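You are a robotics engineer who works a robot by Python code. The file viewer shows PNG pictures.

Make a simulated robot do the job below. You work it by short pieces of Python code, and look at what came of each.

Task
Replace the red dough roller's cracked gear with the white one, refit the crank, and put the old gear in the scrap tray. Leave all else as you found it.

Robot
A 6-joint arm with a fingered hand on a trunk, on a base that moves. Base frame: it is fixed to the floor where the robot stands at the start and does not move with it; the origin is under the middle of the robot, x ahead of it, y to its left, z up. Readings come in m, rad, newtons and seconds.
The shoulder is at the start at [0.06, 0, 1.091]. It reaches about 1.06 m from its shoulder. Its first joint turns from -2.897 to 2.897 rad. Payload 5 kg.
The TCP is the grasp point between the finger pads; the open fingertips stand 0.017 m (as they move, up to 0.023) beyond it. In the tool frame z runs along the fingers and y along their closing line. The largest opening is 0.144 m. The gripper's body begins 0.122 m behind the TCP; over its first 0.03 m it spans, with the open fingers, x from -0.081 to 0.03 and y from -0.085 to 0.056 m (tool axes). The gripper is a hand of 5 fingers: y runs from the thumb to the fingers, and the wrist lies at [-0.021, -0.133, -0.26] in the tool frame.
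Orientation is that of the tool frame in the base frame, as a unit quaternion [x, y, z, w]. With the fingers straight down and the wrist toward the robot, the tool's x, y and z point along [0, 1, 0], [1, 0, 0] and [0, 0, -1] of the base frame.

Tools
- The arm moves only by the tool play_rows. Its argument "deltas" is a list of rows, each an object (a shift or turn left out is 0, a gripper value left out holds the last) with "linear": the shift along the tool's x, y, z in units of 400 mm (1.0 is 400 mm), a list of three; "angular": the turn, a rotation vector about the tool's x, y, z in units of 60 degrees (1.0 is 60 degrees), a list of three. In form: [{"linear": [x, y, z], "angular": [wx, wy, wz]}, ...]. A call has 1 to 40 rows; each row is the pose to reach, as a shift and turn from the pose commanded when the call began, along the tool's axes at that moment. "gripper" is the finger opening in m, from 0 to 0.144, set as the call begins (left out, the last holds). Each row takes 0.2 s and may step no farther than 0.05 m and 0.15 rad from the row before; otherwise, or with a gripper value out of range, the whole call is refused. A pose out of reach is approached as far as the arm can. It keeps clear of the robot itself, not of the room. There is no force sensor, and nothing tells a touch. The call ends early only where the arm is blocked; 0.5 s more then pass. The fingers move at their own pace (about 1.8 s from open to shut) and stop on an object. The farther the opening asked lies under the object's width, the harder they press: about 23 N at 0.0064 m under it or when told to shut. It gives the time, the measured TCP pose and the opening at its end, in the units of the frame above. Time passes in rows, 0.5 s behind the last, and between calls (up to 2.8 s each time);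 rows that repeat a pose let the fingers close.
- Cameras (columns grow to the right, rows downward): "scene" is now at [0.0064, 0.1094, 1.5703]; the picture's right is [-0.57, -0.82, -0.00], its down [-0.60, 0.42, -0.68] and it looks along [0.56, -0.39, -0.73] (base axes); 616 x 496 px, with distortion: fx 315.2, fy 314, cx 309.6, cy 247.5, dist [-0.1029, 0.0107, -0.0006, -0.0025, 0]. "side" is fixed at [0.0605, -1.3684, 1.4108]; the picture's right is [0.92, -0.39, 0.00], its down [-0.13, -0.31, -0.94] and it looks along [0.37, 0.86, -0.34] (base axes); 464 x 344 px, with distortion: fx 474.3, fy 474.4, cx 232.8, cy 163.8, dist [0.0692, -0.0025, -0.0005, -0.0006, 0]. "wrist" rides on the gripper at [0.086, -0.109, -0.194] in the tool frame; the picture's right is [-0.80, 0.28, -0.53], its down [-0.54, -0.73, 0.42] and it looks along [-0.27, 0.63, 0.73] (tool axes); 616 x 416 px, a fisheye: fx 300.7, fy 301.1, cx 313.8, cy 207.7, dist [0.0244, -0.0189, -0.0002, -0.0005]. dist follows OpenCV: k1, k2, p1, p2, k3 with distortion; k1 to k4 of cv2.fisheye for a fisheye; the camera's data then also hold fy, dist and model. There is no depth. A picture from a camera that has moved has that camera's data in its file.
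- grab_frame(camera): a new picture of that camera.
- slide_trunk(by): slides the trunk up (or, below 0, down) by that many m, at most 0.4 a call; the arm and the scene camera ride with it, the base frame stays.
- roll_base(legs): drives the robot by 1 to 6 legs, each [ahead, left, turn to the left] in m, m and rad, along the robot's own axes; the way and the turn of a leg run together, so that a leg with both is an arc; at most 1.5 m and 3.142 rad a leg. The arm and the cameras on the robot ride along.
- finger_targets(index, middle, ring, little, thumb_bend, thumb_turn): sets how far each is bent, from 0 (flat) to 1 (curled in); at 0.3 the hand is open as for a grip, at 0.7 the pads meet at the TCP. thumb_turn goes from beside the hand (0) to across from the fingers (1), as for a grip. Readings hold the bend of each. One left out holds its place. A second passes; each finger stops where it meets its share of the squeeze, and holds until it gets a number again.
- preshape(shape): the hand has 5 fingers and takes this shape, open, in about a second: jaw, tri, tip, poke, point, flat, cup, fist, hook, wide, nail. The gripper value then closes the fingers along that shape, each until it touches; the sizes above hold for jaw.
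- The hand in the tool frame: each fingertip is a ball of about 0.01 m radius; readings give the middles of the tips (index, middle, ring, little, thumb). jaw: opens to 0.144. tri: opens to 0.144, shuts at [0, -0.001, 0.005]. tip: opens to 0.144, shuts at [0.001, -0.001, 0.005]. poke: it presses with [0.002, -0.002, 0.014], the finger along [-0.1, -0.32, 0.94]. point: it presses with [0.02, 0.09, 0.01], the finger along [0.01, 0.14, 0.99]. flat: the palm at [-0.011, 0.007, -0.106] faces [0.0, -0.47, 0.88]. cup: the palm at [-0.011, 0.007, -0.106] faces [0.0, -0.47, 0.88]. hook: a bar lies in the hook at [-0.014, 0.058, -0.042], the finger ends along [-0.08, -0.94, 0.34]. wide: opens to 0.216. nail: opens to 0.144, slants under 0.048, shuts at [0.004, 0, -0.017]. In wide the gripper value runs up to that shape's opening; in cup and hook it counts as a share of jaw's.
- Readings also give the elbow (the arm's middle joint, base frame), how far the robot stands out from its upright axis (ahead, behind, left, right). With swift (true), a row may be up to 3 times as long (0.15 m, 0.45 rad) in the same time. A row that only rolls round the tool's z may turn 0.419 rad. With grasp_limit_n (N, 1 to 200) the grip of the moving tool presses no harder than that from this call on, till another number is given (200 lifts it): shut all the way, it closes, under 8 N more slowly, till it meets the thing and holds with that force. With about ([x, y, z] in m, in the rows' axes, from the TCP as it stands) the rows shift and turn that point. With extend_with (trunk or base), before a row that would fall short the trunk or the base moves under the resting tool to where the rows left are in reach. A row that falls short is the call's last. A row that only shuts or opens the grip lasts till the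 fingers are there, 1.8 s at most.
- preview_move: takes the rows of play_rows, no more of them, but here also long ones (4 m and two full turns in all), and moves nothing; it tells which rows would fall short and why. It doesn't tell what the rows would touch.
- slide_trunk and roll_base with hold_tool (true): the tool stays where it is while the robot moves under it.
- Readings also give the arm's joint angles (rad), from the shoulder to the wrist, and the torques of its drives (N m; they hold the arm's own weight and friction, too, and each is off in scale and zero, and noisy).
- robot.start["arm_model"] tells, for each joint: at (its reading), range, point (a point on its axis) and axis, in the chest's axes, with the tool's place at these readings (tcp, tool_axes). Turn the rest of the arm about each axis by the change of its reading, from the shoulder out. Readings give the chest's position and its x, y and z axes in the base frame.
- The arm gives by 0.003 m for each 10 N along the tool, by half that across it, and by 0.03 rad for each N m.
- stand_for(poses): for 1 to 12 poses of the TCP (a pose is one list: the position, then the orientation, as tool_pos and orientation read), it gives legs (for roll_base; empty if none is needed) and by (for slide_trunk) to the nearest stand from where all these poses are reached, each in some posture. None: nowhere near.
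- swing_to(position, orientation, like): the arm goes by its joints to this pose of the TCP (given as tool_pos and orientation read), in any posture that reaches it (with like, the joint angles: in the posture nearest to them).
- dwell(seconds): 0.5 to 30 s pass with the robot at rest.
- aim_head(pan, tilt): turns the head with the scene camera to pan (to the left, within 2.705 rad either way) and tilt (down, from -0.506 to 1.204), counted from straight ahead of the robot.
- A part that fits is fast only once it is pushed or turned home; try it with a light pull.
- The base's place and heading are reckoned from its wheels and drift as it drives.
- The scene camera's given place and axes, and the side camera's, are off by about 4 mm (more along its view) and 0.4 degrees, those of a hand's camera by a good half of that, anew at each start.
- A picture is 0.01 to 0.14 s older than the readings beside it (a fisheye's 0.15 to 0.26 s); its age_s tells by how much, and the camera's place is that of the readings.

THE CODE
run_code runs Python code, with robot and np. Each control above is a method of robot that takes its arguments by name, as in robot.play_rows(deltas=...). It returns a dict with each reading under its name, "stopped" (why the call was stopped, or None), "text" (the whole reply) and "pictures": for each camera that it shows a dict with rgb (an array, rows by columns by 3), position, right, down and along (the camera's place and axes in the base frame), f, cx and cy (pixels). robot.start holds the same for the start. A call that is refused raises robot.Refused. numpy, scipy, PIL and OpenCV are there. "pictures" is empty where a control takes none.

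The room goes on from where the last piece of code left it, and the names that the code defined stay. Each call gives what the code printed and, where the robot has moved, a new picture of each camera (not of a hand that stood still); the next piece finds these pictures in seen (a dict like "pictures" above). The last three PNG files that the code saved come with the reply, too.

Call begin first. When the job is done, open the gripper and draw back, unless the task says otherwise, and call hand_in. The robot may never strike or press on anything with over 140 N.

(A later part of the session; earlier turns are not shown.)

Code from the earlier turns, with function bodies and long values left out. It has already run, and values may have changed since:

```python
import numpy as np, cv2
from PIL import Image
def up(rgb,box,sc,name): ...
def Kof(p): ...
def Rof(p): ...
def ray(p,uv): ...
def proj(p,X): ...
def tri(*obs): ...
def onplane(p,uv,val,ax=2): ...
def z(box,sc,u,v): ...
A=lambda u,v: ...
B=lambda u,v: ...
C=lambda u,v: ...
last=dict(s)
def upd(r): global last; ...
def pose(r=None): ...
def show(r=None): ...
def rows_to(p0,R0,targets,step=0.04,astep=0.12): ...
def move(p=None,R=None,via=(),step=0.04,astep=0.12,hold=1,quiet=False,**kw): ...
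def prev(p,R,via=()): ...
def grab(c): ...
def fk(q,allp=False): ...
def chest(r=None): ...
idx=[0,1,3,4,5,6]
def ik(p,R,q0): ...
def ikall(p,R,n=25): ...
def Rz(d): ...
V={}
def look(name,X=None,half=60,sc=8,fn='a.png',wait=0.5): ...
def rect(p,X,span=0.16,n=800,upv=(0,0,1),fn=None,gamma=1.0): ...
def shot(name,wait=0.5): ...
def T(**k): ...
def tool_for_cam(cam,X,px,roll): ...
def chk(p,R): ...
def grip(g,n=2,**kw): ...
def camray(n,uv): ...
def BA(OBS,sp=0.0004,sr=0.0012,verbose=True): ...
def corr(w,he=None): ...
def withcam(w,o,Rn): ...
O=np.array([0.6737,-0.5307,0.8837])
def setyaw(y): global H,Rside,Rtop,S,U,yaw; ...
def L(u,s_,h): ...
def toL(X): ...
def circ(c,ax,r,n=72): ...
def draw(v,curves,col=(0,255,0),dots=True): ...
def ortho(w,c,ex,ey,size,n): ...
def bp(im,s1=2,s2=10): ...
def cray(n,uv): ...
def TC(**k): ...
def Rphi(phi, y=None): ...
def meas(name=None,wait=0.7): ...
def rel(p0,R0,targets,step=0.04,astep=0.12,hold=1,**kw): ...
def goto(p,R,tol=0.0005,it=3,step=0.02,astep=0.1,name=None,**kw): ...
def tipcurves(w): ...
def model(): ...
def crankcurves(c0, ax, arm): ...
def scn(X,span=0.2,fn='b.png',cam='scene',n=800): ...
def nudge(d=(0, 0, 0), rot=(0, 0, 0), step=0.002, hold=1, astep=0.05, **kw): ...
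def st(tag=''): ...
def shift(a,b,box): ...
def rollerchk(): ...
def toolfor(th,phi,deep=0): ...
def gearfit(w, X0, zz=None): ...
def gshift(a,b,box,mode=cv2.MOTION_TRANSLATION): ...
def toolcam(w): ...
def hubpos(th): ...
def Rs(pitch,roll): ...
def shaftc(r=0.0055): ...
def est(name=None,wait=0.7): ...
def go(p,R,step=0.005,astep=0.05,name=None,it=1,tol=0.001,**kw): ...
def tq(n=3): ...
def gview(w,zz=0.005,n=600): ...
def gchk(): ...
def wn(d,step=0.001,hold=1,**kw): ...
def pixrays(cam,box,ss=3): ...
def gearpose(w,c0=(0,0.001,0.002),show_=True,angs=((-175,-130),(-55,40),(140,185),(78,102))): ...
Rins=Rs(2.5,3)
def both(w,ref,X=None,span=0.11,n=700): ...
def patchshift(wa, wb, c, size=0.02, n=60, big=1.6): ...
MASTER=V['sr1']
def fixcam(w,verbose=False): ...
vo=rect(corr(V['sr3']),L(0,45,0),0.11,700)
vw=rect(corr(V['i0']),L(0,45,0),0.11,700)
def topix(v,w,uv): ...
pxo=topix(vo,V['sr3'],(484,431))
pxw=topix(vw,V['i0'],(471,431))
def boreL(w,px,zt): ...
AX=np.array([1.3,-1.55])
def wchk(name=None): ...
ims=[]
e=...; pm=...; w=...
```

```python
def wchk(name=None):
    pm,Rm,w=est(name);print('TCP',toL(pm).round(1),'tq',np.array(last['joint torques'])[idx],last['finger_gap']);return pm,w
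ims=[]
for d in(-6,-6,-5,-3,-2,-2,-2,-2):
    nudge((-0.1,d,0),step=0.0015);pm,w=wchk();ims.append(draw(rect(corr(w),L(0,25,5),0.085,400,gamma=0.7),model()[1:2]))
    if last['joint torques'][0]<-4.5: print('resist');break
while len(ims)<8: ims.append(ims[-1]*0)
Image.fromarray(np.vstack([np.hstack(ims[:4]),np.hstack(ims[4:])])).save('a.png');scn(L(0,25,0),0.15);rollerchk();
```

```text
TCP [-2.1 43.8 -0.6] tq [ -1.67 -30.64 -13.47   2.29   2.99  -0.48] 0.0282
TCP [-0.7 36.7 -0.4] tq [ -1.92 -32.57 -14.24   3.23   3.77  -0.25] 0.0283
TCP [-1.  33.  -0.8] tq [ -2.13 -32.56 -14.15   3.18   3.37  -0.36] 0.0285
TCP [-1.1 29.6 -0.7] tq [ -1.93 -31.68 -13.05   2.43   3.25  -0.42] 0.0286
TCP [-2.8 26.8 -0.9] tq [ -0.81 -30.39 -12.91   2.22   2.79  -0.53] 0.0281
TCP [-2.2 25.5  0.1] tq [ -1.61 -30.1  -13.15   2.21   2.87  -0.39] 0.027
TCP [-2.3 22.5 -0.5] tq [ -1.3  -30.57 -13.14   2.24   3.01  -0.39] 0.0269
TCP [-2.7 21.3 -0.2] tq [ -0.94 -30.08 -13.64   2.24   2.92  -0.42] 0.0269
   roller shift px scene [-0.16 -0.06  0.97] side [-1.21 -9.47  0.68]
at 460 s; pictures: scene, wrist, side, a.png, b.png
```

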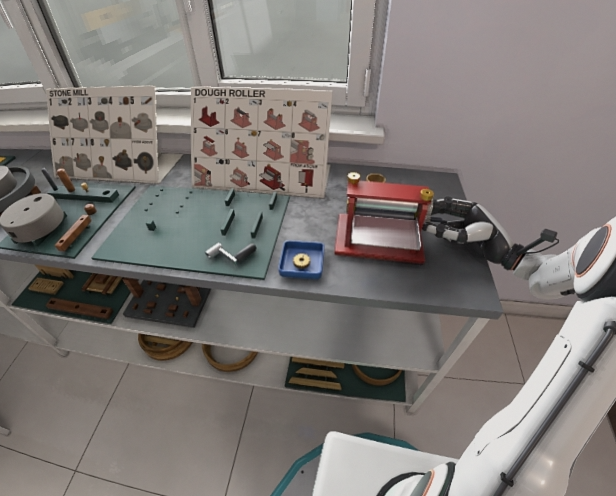

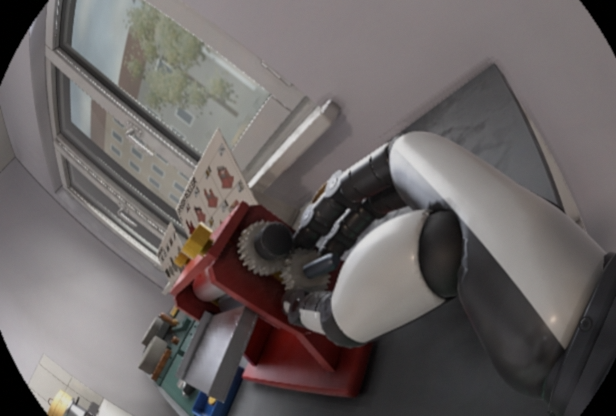

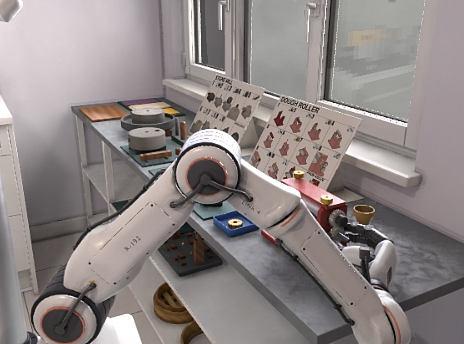

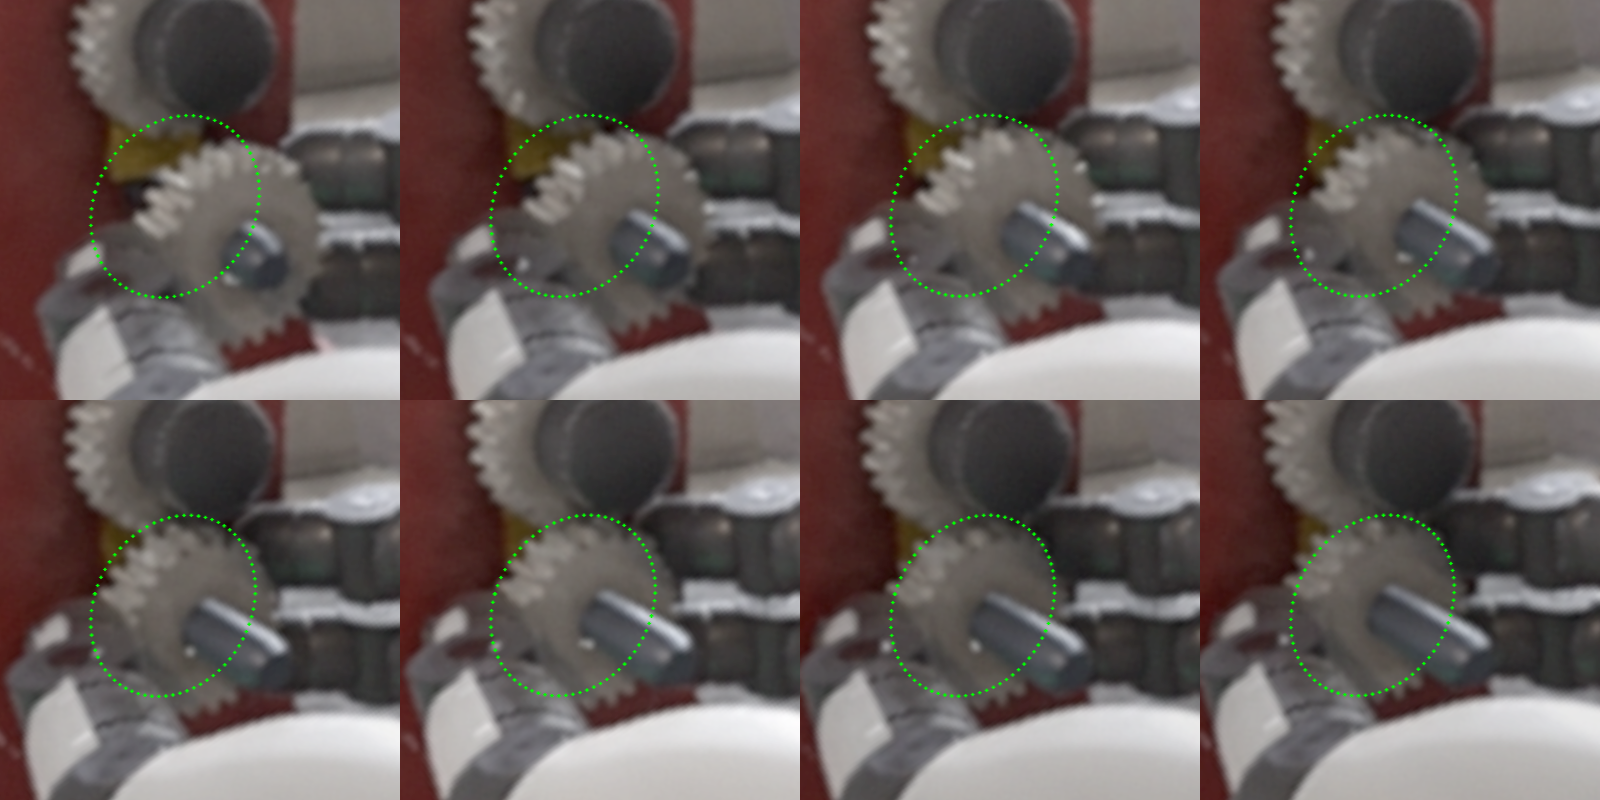

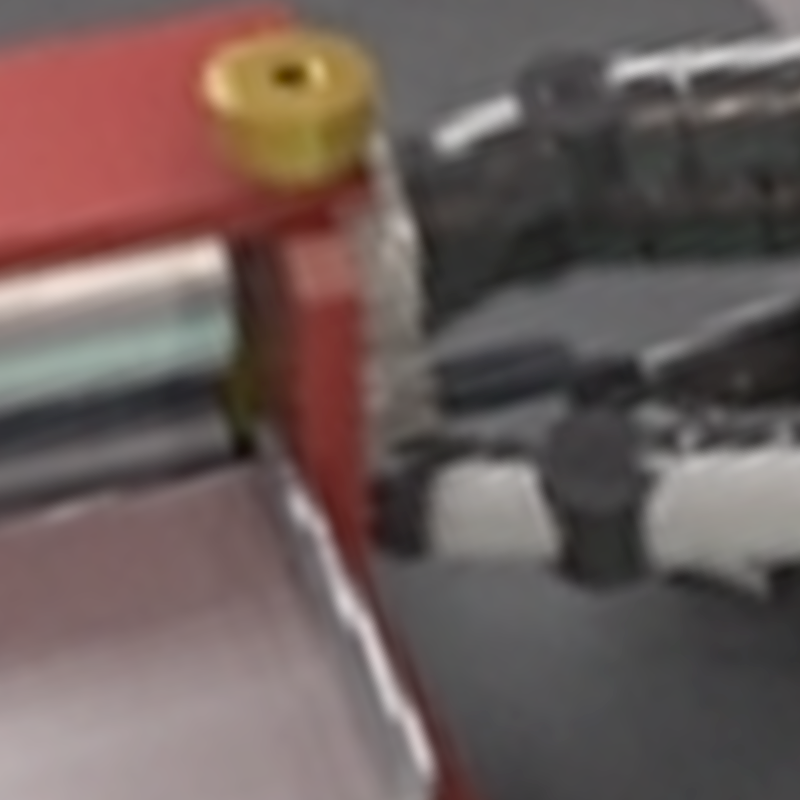

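```python
grip(0.046,4,grasp_limit_n=200);st('open')
pm,Rm,w=go(L(-1.5,46,0),Rins,step=0.004,name='j0')
ims=[draw(rect(corr(w),L(0,25,5),0.1,600,gamma=0.7),model()[:2])]
grip(0.009,5,grasp_limit_n=3);st('narrow');pm,w=wchk()
ims.append(draw(rect(corr(w),L(0,25,5),0.1,600,gamma=0.7),model()[:2]+tipcurves(w)))
Image.fromarray(np.hstack(ims)).save('a.png');scn(L(0,25,0),0.15);
```

```text
open L [-2.6 20.3  0.3] gap 0.0451 tq [ -1.61 -30.73 -12.73   2.15   2.88  -0.5 ] tips [[13.2, 32.5, 4.5], [-12.1, 33.5, 5.9], [0.2, -33.8, 5.6]]
go L [-2.2 46.2  0.3] err [-0.7  0.2  0.3] deg [ 0.12 -0.12  0.26] gap 0.0451 tq [ -0.74 -30.95 -12.91   2.25   2.98  -0.44]
narrow L [-1.6 45.1  1.4] gap 0.0077 tq [ -1.1  -30.63 -12.66   2.29   2.88  -0.51] tips [[11.6, 14.0, 6.4], [-12.8, 14.9, 4.9], [-0.7, -15.8, 4.7]]
TCP [-2.2 46.2  0.4] tq [ -0.91 -30.43 -12.41   2.3    2.84  -0.39] 0.0077
at 468 s; pictures: scene, wrist, side, a.png, b.png
```

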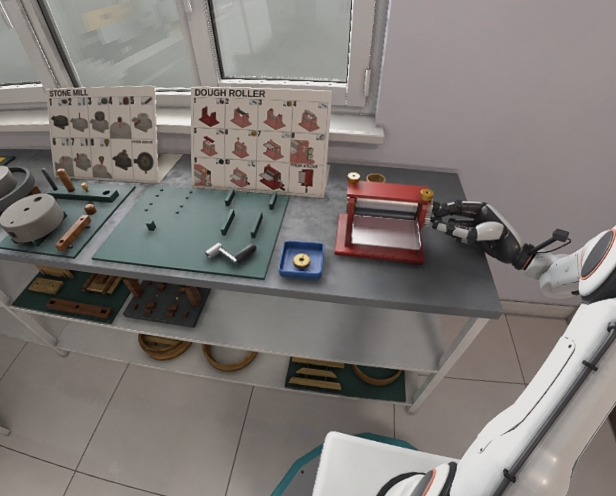

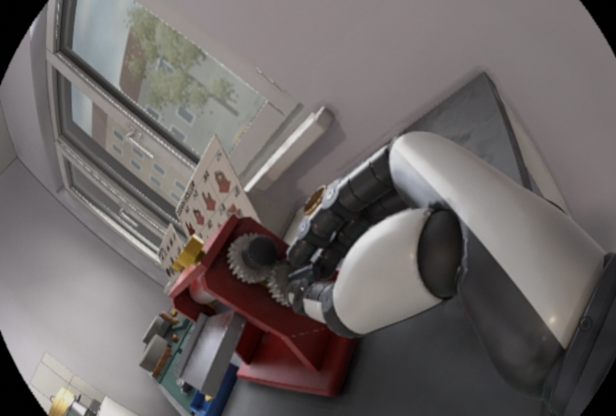

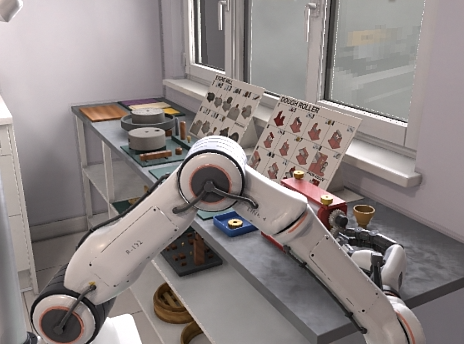

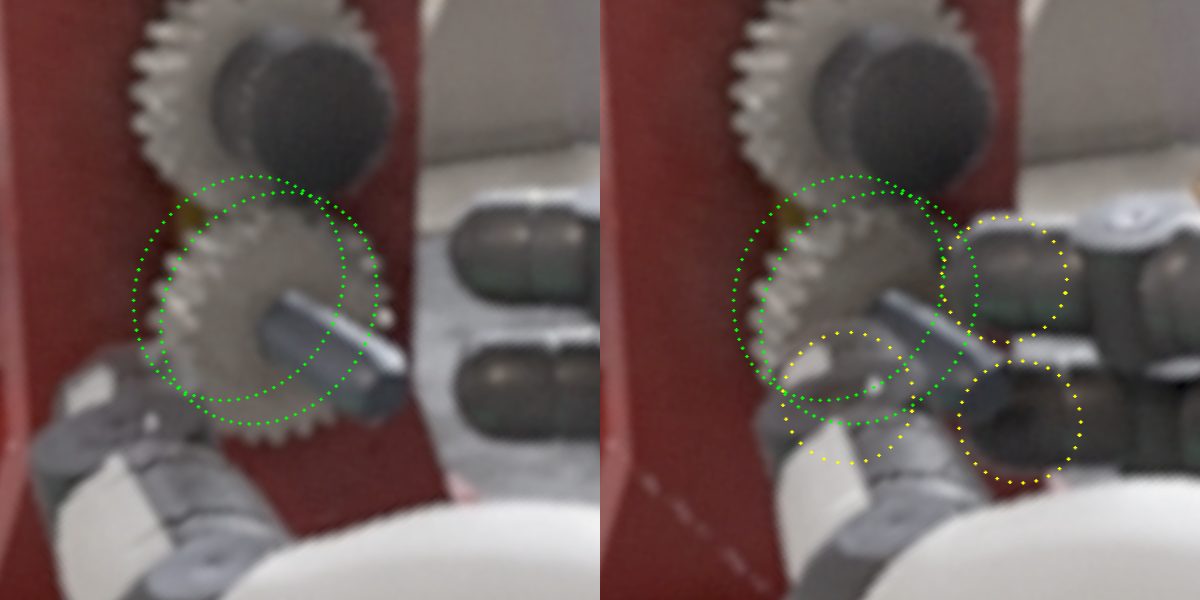

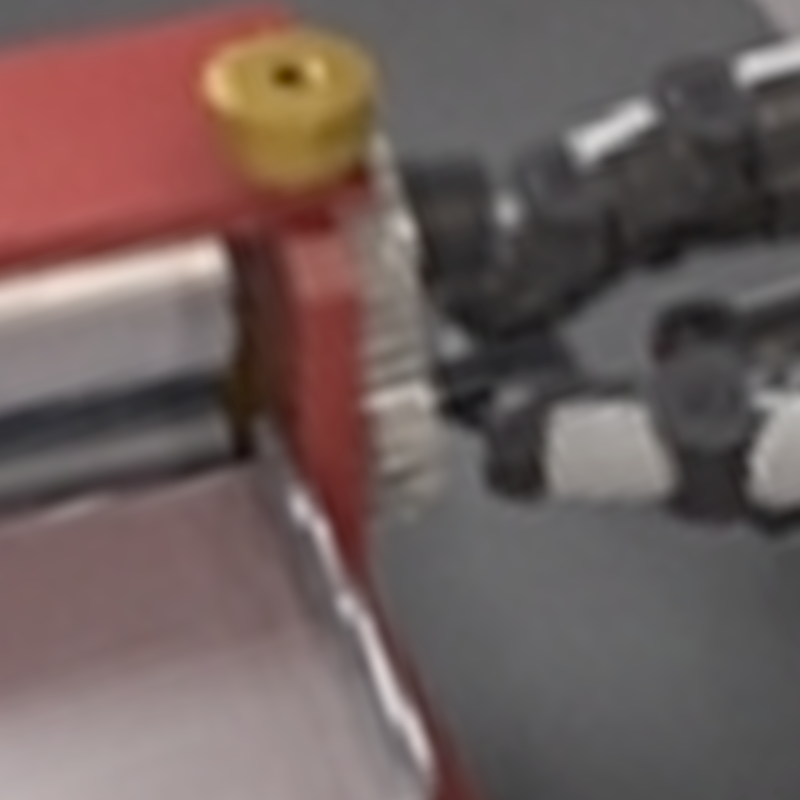

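```python
grip(0.009,1,grasp_limit_n=20)
nudge((0,-6,0),step=0.002);wchk()
for i in range(12):
    nudge((0,-1.5,0),step=0.001);pm,w=wchk()
    if last['joint torques'][0]<-6.0 or toL(pm)[1]<27: print('resist');break
st();rollerchk()
pm,Rm,w=go(L(-1.5,46,0),Rins,step=0.003)
grip(0.05,4,grasp_limit_n=200)
pm,Rm,w=go(L(0,37,0.5),Rs(4,5),step=0.003,name='j1')
a=[draw(rect(fixcam(x)[0],L(0,25,5),0.1,700,gamma=0.7),model()[:2]) for x in(w,V['s2'])]
Image.fromarray(np.hstack(a)).save('a.png');scn(L(0,25,0),0.15);
```

```text
TCP [-0.9 40.7  0. ] tq [ -1.84 -31.7  -13.07   2.33   2.86  -0.46] 0.0098
TCP [-0.3 38.6 -0.2] tq [ -1.52 -29.93 -13.58   2.5    2.77  -0.47] 0.0073
TCP [-0.9 38.1  0.2] tq [ -1.1  -30.89 -13.42   2.59   2.94  -0.48] 0.0087
TCP [-1.  36.7  0.4] tq [ -1.92 -31.05 -13.34   2.8    2.93  -0.46] 0.007
TCP [-0.6 34.2  0.6] tq [ -1.97 -31.1  -13.35   2.43   2.99  -0.47] 0.0085
TCP [ 0.6 32.4 -0. ] tq [ -2.55 -31.39 -12.84   2.4    3.05  -0.45] 0.0108
TCP [ 0.  32.4 -0.4] tq [ -4.56 -31.41 -13.     2.18   2.99  -0.46] 0.0094
TCP [-0.3 33.3  1.3] tq [ -6.31 -31.53 -12.67   1.78   3.21  -0.55] 0.0088
resist
 L [ 0.  32.7  1.1] gap 0.0088 tq [ -6.31 -31.53 -12.67   1.78   3.21  -0.55] tips [[12.4, 13.8, 5.4], [-12.8, 14.9, 4.9], [-1.0, -15.9, 4.3]]
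   roller shift px scene [-0.4  -0.05  0.97] side [ -0.12 -10.47   0.67]
go L [-0.7 41.6 -0.4] err [ 0.8 -4.4 -0.4] deg [-0.1  -0.08 -0.02] gap 0.0086 tq [ -1.16 -31.31 -13.42   2.67   2.9   -0.38]
go L [-0.1 38.1  0.4] err [-0.1  1.1 -0.1] deg [-0.18 -0.04  0.35] gap 0.0497 tq [ -1.64 -30.72 -12.75   2.3    2.85  -0.45]
at 487 s; pictures: scene, wrist, side, a.png, b.png
```

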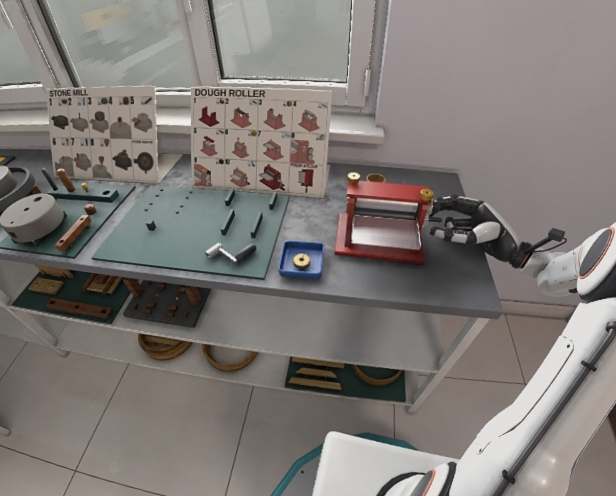

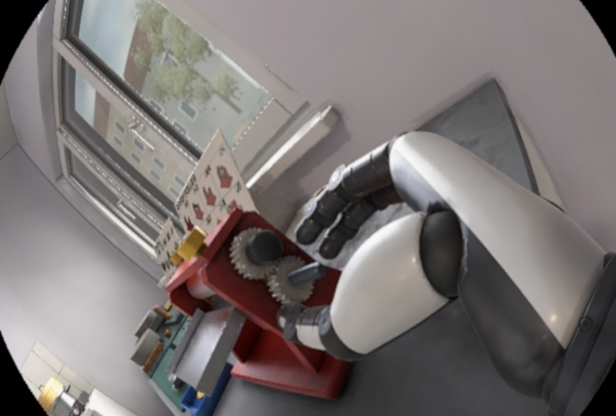

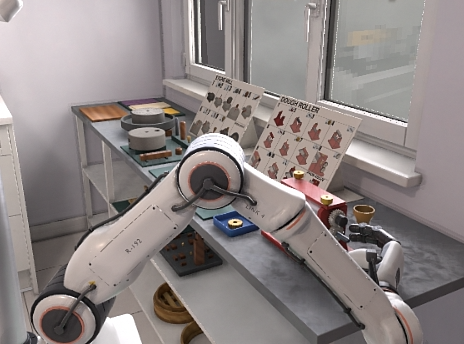

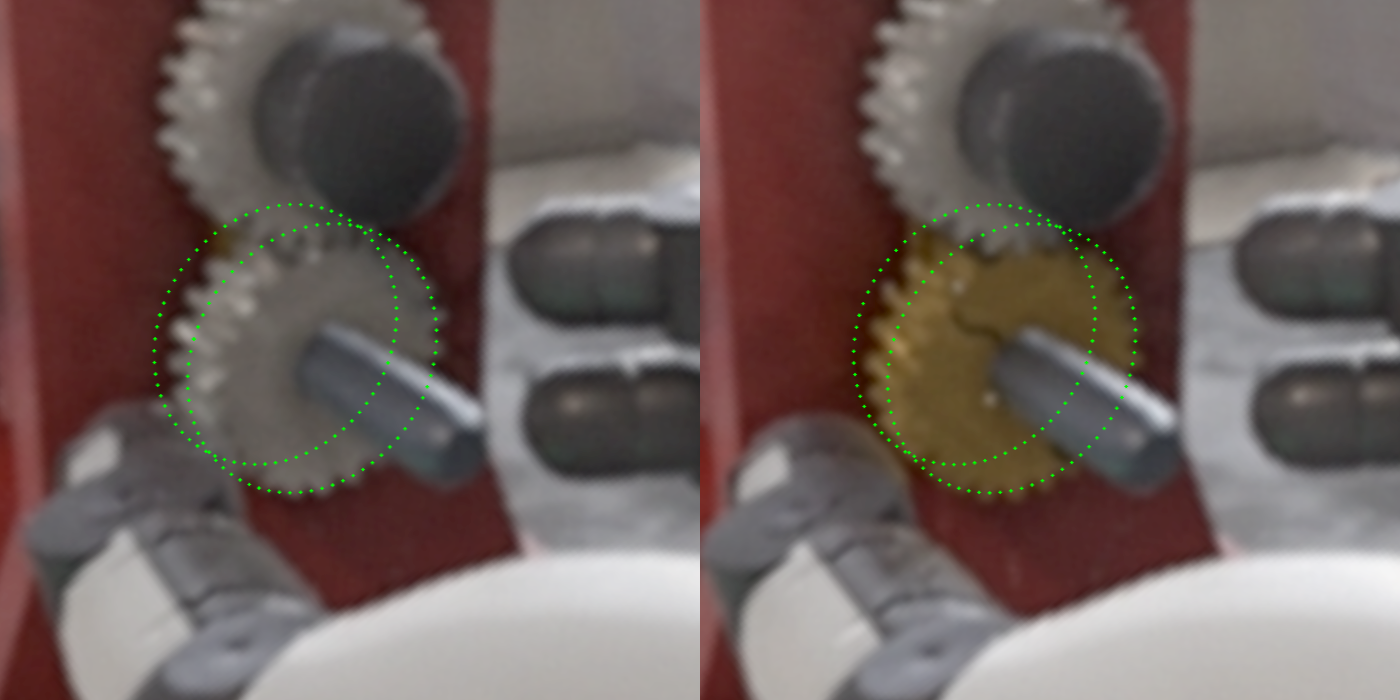

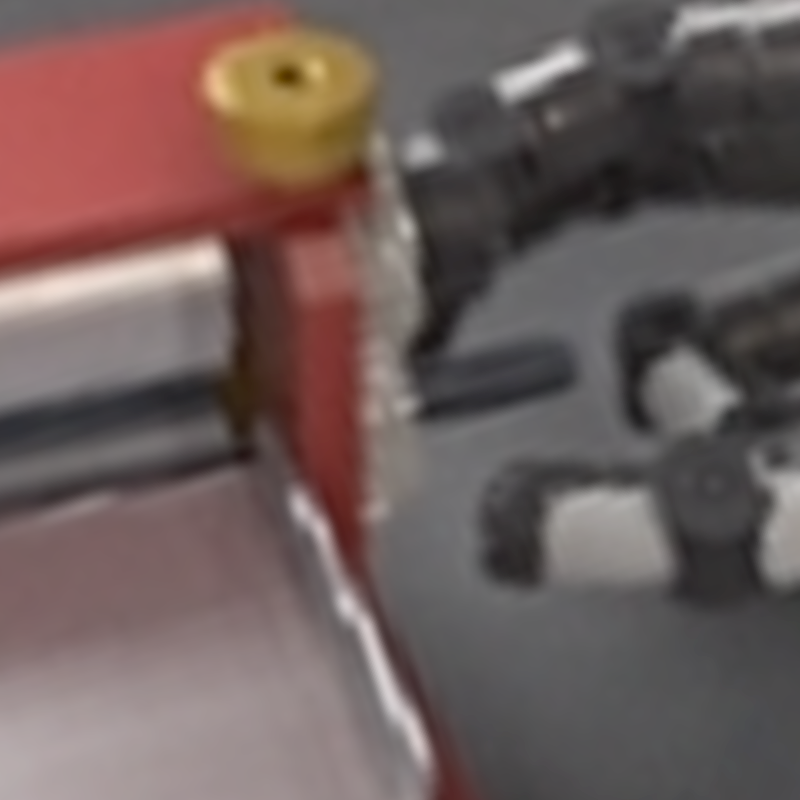

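```python
pm,Rm,w=go(L(0,90,2),Rs(4,5),step=0.008)
move(L(0,120,80),Rs(4,5),quiet=True,step=0.02)
def Rcr(psi):
    a=np.radians(psi);zz=U*np.sin(a)-H*np.cos(a);return np.array([np.cross(S,zz),S,zz]).T
def chk2(p,R,q0=(-0.5,0.3,0,1.6,-0.8,1.2,0.8)):
    cp,cR=chest();q,e,sv=ik(cR.T@(p-cp),cR.T@R,q0);pts=cp+fk(q,True)[2]@cR.T
    print('q',q.round(2),'e',round(e,4),'sv',round(sv,3),'elbow',pts[3].round(2),'w',pts[5].round(2),pts[6].round(2),'cam',(p+R@[0.086,-0.109,-0.194]).round(2))
chk2(np.array([0.505,-0.075,0.826]),Rphi(0,-28))
for psi in(0,30,45):
    for s_ in(49,100):
        R=Rcr(psi);chk2(L(0,s_,0)-R@[0.021,0,0.008],R)
KP=np.array([0.52,-0.08,0.8167]);ims=[]
for n in('k1','z1','t3'):
    ims.append((255*(ortho(corr(V[n]),KP,np.array([0,-1,0.]),np.array([-1,0,0.]),0.14,560)/255)**0.6).astype(np.uint8))
Image.fromarray(np.hstack(ims)).save('a.png')
```

```text
go L [-2.4 90.   1.8] err [-2.4 -0.  -0.2] deg [-0.12 -0.13 -0.15] gap 0.0498 tq [ -0.75 -32.3  -13.94   2.49   2.85  -0.47]
q [-1.1   0.58  0.    1.28 -1.15  1.61  1.28] e 0.0 sv 0.063 elbow [ 0.19 -0.39  1.17] w [ 0.38 -0.03  1.09] [ 0.41 -0.05  1.03] cam [0.45 0.05 1.02]
q [-0.26  0.31  0.    1.51 -1.18  1.76  1.3 ] e 0.0 sv 0.073 elbow [ 0.23 -0.56  1.22] w [ 0.62 -0.45  1.15] [ 0.63 -0.49  1.1 ] cam [ 0.73 -0.46  1.09]
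q [-0.17  0.3   0.    1.53 -1.16  1.68  1.27] e 0.0 sv 0.074 elbow [ 0.23 -0.57  1.22] w [ 0.63 -0.5   1.15] [ 0.63 -0.54  1.1 ] cam [ 0.74 -0.51  1.09]
q [-0.31  0.01  0.    2.03 -1.25  1.15  2.14] e 0.0 sv 0.08 elbow [ 0.13 -0.58  1.25] w [ 0.49 -0.47  1.09] [ 0.53 -0.5   1.05] cam [ 0.62 -0.48  1.09]
q [-0.19 -0.01  0.    2.05 -1.23  1.04  2.09] e 0.0 sv 0.074 elbow [ 0.12 -0.59  1.25] w [ 0.5  -0.52  1.09] [ 0.53 -0.55  1.05] cam [ 0.63 -0.53  1.09]
q [-0.33 -0.05  0.    2.24 -1.53  0.98  2.67] e 0.0 sv 0.068 elbow [ 0.11 -0.59  1.25] w [ 0.45 -0.47  1.04] [ 0.49 -0.51  1.  ] cam [ 0.57 -0.48  1.07]
q [-0.2  -0.07  0.    2.26 -1.54  0.86  2.67] e 0.0 sv 0.059 elbow [ 0.1  -0.59  1.25] w [ 0.45 -0.52  1.04] [ 0.5  -0.56  1.  ] cam [ 0.58 -0.53  1.07]
at 492 s; pictures: scene, wrist, side, a.png
```

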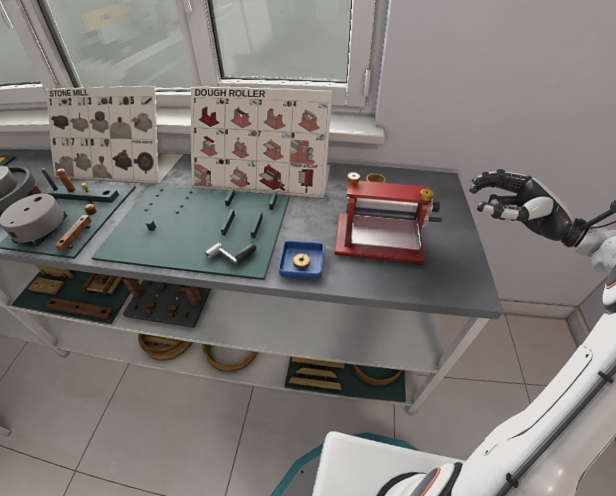

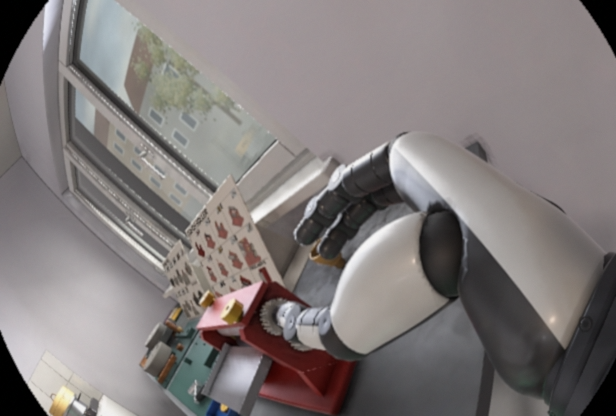

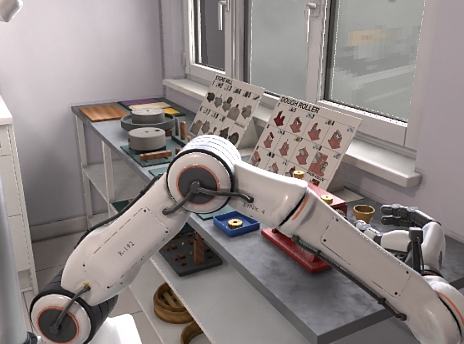

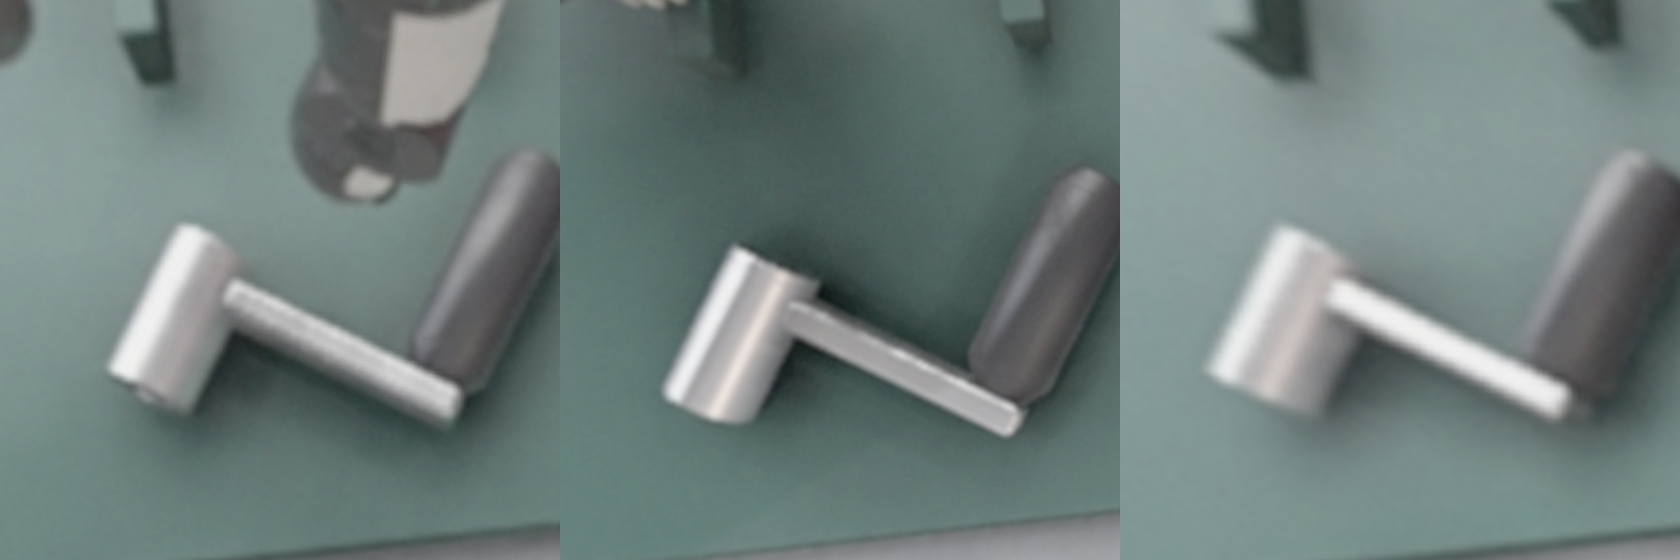

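```python
move(L(0,130,150),Rphi(0),quiet=True,step=0.03,gripper=0.04)
Rk=Rphi(0,-27)
move([0.54,-0.12,1.03],Rk,via=[([0.6,-0.4,1.05],Rphi(0,0))],quiet=True,step=0.03)
pm,Rm,w=go([0.545,-0.125,0.89],Rk,step=0.02,name='q0')
pm,Rm,w=go([0.515,-0.085,0.865],Rk,step=0.01,name='q1')
def crankmodel(c0,ax,arm):
    up_=np.cross(ax,arm);out=crankcurves(c0,ax,arm)
    for s_ in(0.0305,0.0365):
        for t in(-0.0065,0.0065): out.append((np.array([c0+ax*s_+arm*r+up_*t for r in np.linspace(0.009,0.068,25)]),(0,255,0)))
    return out
def crk(x,y,a,zz=0.8167):
    ax=Rz(a)@[1,0,0];return np.array([x,y,zz]),ax,np.cross(ax,H)
KX=(0.4925,-0.047,-27)
def kshow(KX,names,fn='a.png',zz=0.8167):
    c0,ax,arm=crk(*KX,zz);ims=[draw(rect(corr(V[n]),c0+ax*0.04+arm*0.03,0.13,650,upv=ax,gamma=0.7),crankmodel(c0,ax,arm)) for n in names]
    Image.fromarray(np.vstack([np.hstack(ims[:2]),np.hstack(ims[2:])])).save(fn)
kshow(KX,('k1','z1','q0','q1'))
```

```text
go L [ -87.9 -414.     6.1] err [-3.   3.1 -0.2] deg [ 0.01 -0.02  0.06] gap 0.0402 tq [ -1.07 -30.39 -17.03  -2.47  -0.73  -0.26]
go L [-109.5 -461.7  -19.5] err [ 0.9 -1.7 -0.8] deg [0.   0.03 0.06] gap 0.0402 tq [ -1.94 -31.99 -17.43  -2.53  -0.67  -0.29]
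at 506 s; pictures: scene, wrist, side, a.png
```

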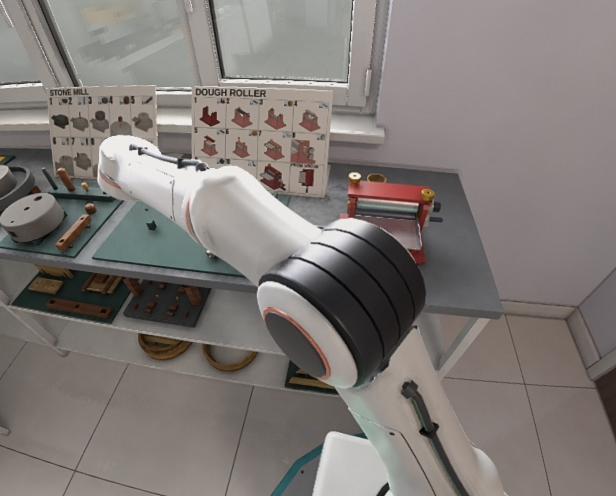

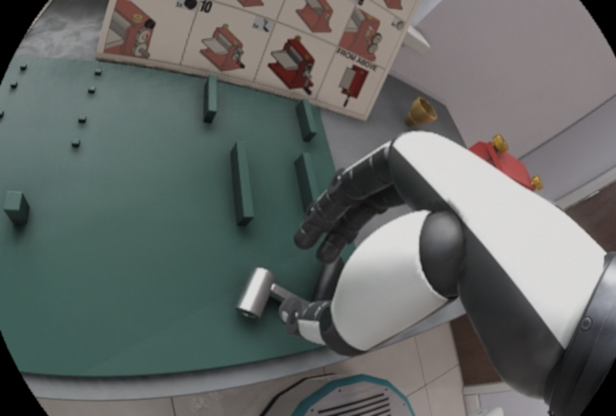

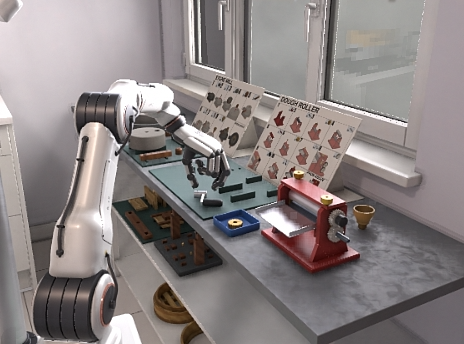

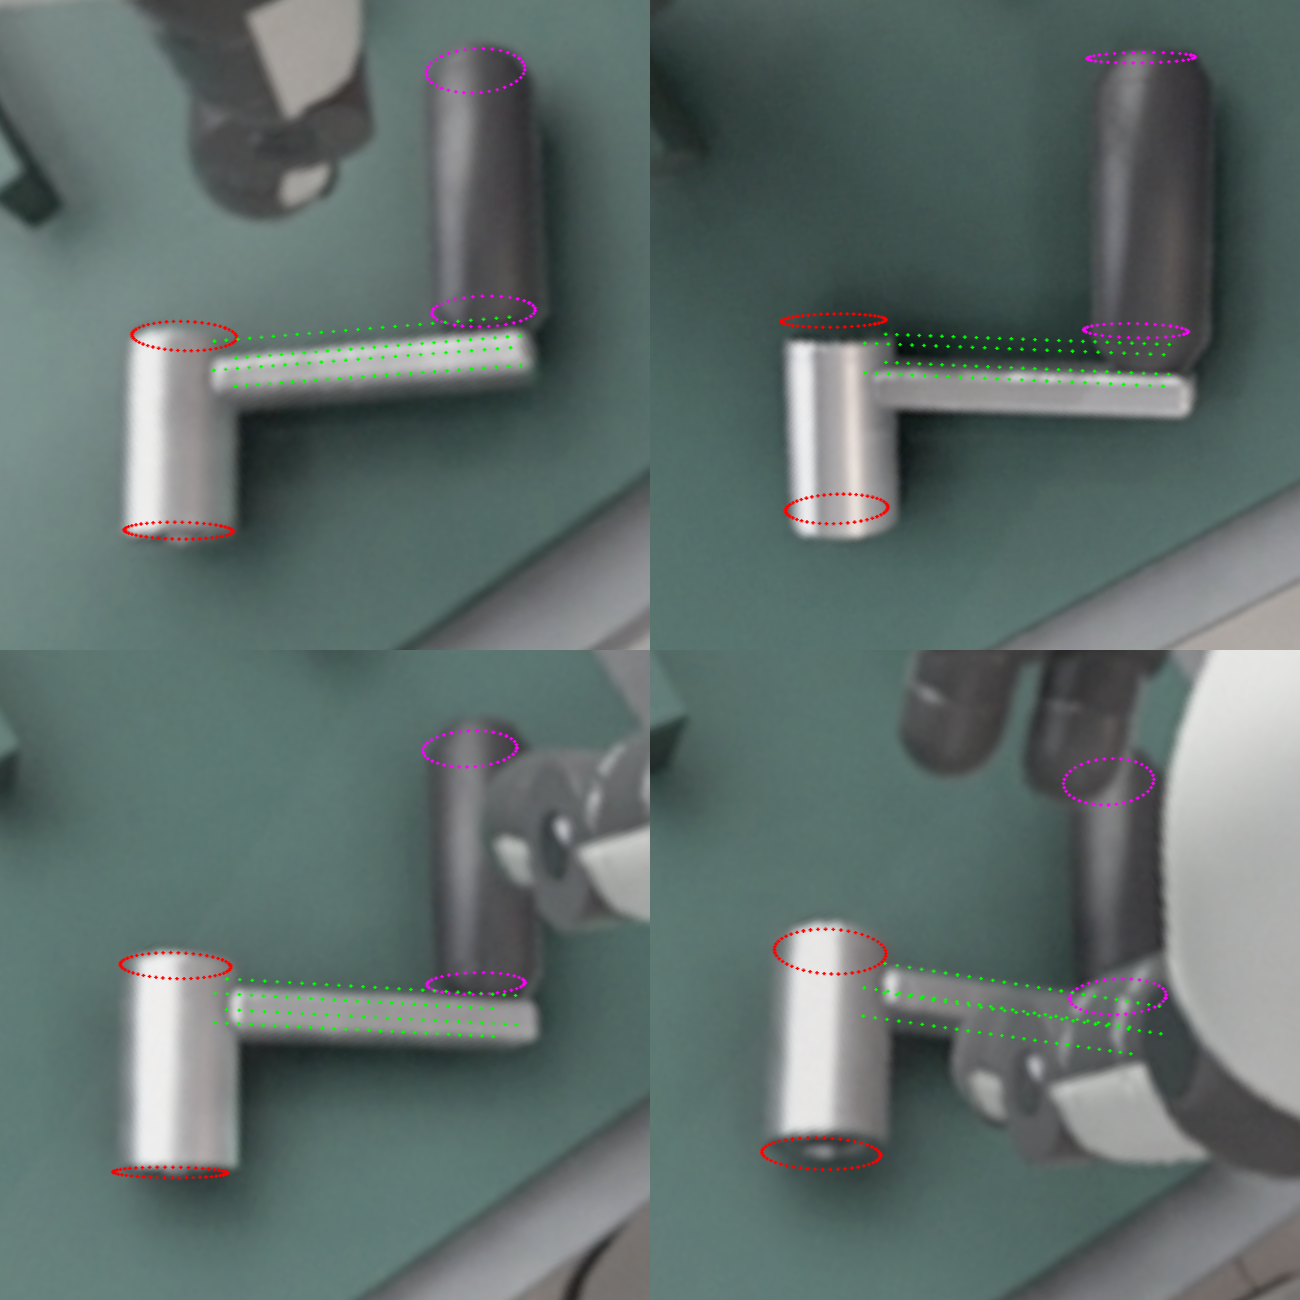

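```python
def crankcurves(c0,ax,arm):
    return [(circ(c0,ax,0.011,48),(255,0,0)),(circ(c0+ax*0.040,ax,0.011,48),(255,0,0)),(circ(c0+ax*0.041+arm*0.064,ax,0.011,36),(255,0,255)),(circ(c0+ax*0.090+arm*0.064,ax,0.011,36),(255,0,255))]
def crankmodel(c0,ax,arm):
    up_=np.cross(ax,arm);out=crankcurves(c0,ax,arm)
    for s_ in(0.0285,0.0355):
        for t in(-0.007,0.007): out.append((np.array([c0+ax*s_+arm*r+up_*t for r in np.linspace(0.009,0.071,25)]),(0,255,0)))
    return out
KX=(0.4912,-0.0468,-27.2);ZK=0.8188
c0,ax,arm=crk(*KX,ZK);Rk=Rphi(1,KX[2])
pk=c0+ax*0.033+arm*0.0315
pm,Rm,w=go(np.r_[pk[:2],0.853],Rk,step=0.005,name='q2',gripper=0.028,it=2)
kshow(KX,('z1','q0','q1','q2'),zz=ZK)
```

```text
go L [-120.1 -456.9  -31.2] err [-0.3 -0.8 -0.5] deg [ 0.19 -0.49 -0.27] gap 0.0279 tq [ -1.33 -31.86 -16.76  -2.44  -0.66  -0.16]
at 510 s; pictures: scene, wrist, side, a.png
```

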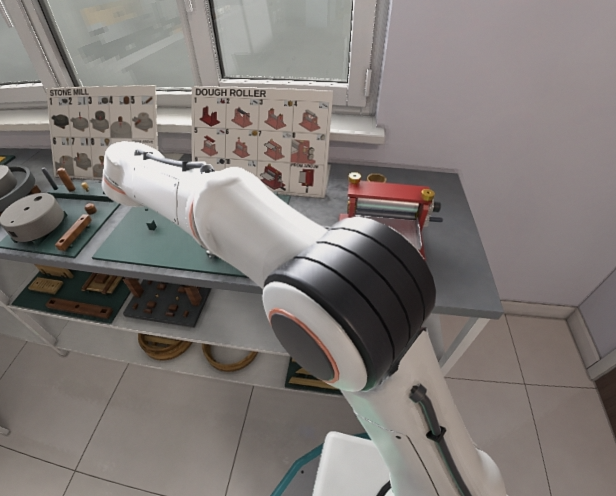

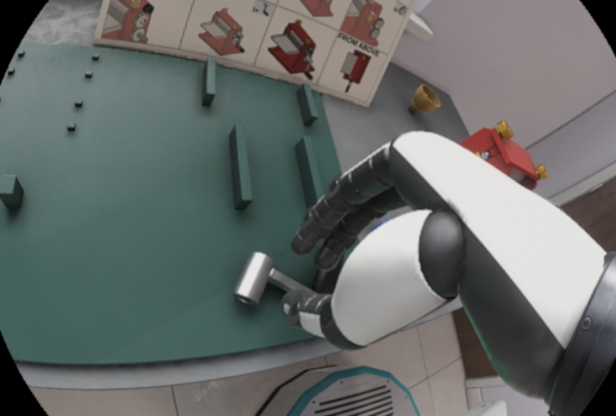

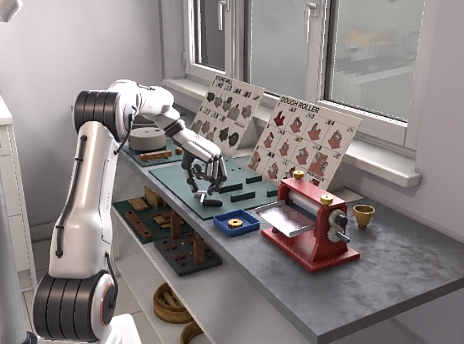

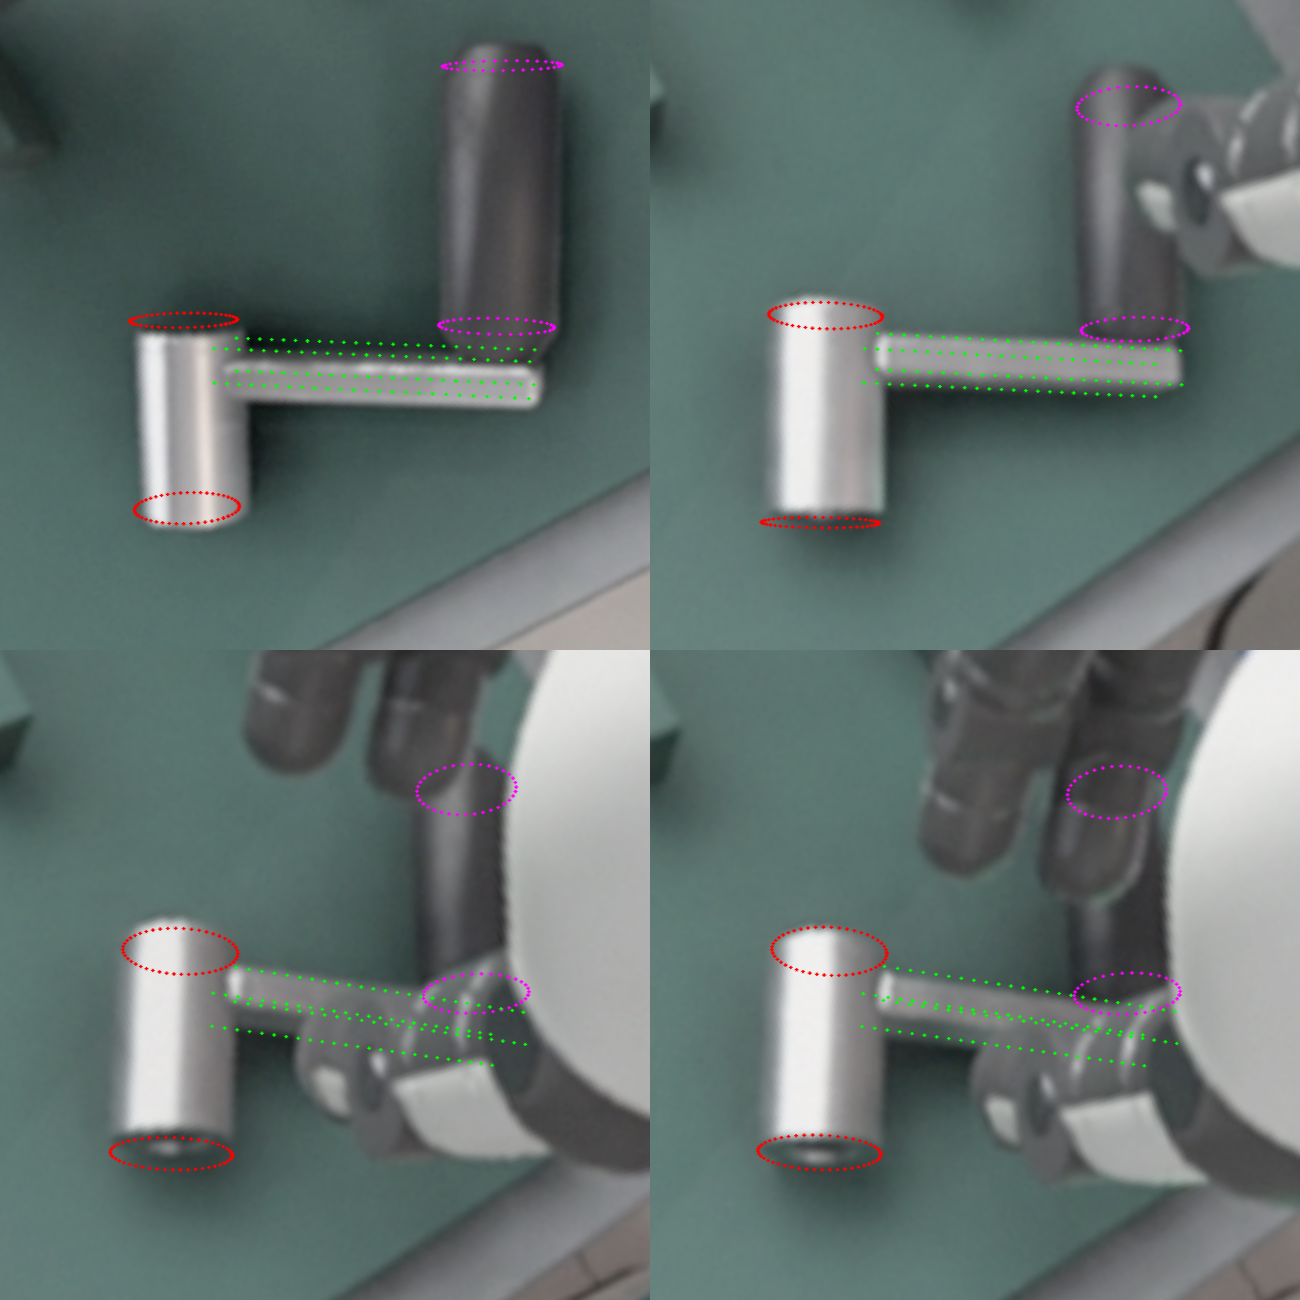

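```python
ims=[]
def kview(w,n=450,model_=True):
    v=rect(corr(w),c0+ax*0.04+arm*0.025,0.12,n,upv=ax,gamma=0.7);return draw(v,crankmodel(c0,ax,arm)) if model_ else v['rgb']
t0=tq(2);print(t0)
for zz in(0.843,0.837,0.832,0.8285):
    pm,Rm,w=go(np.r_[pk[:2]-0.0003*arm[:2],zz],Rk,step=0.002);ims.append(kview(w));print('   tool rel',(np.array([ax,arm,H])@(pm-c0)*1000).round(1),np.array(last['fingertips'])[[0,1,4]].ravel()*1000)
    if last['joint torques'][1]-t0[1]>2.5: print('contact');break
while len(ims)<4: ims.append(ims[-1]*0)
Image.fromarray(np.vstack([np.hstack(ims[:2]),np.hstack(ims[2:])])).save('a.png');scn(pk,0.2,'b.png','side');
```

```text
[ -1.81 -31.64 -16.26  -2.41  -0.6   -0.17]
go L [-119.2 -455.8  -41.8] err [ 0.4  0.6 -1.1] deg [0.23 0.   0.17] gap 0.0279 tq [ -1.39 -32.02 -16.13  -2.42  -0.47  -0.18]
   tool rel [33.6 31.5 23.1] [ 12.1  24.6   6.3 -12.3  22.8   5.2   1.1 -26.    3.9]
go L [-119.8 -457.3  -46.3] err [-0.2 -0.9  0.4] deg [-0.31  0.05  0.26] gap 0.0279 tq [ -1.03 -32.37 -16.51  -2.36  -0.5   -0.18]
   tool rel [32.4 30.6 18.6] [ 12.1  24.6   6.3 -12.3  22.8   5.2   1.1 -26.    3.9]
go L [-118.4 -456.7  -51.2] err [ 1.2 -0.3  0.5] deg [ 0.08 -0.02 -0.29] gap 0.0279 tq [ -1.56 -32.14 -15.86  -2.42  -0.5   -0.19]
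   tool rel [33.8 30.2 13.7] [ 12.1  24.6   6.3 -12.3  22.8   5.2   1.1 -26.    3.9]
go L [-120.  -457.1  -54.7] err [-0.4 -0.7  0.5] deg [ 0.1  -0.02 -0.29] gap 0.0279 tq [ -0.87 -31.6  -16.62  -2.41  -0.51  -0.24]
   tool rel [32.3 30.8 10.2] [ 12.1  24.6   6.3 -12.3  22.8   5.2   1.1 -26.    3.9]
at 520 s; pictures: scene, wrist, side, a.png, b.png
```

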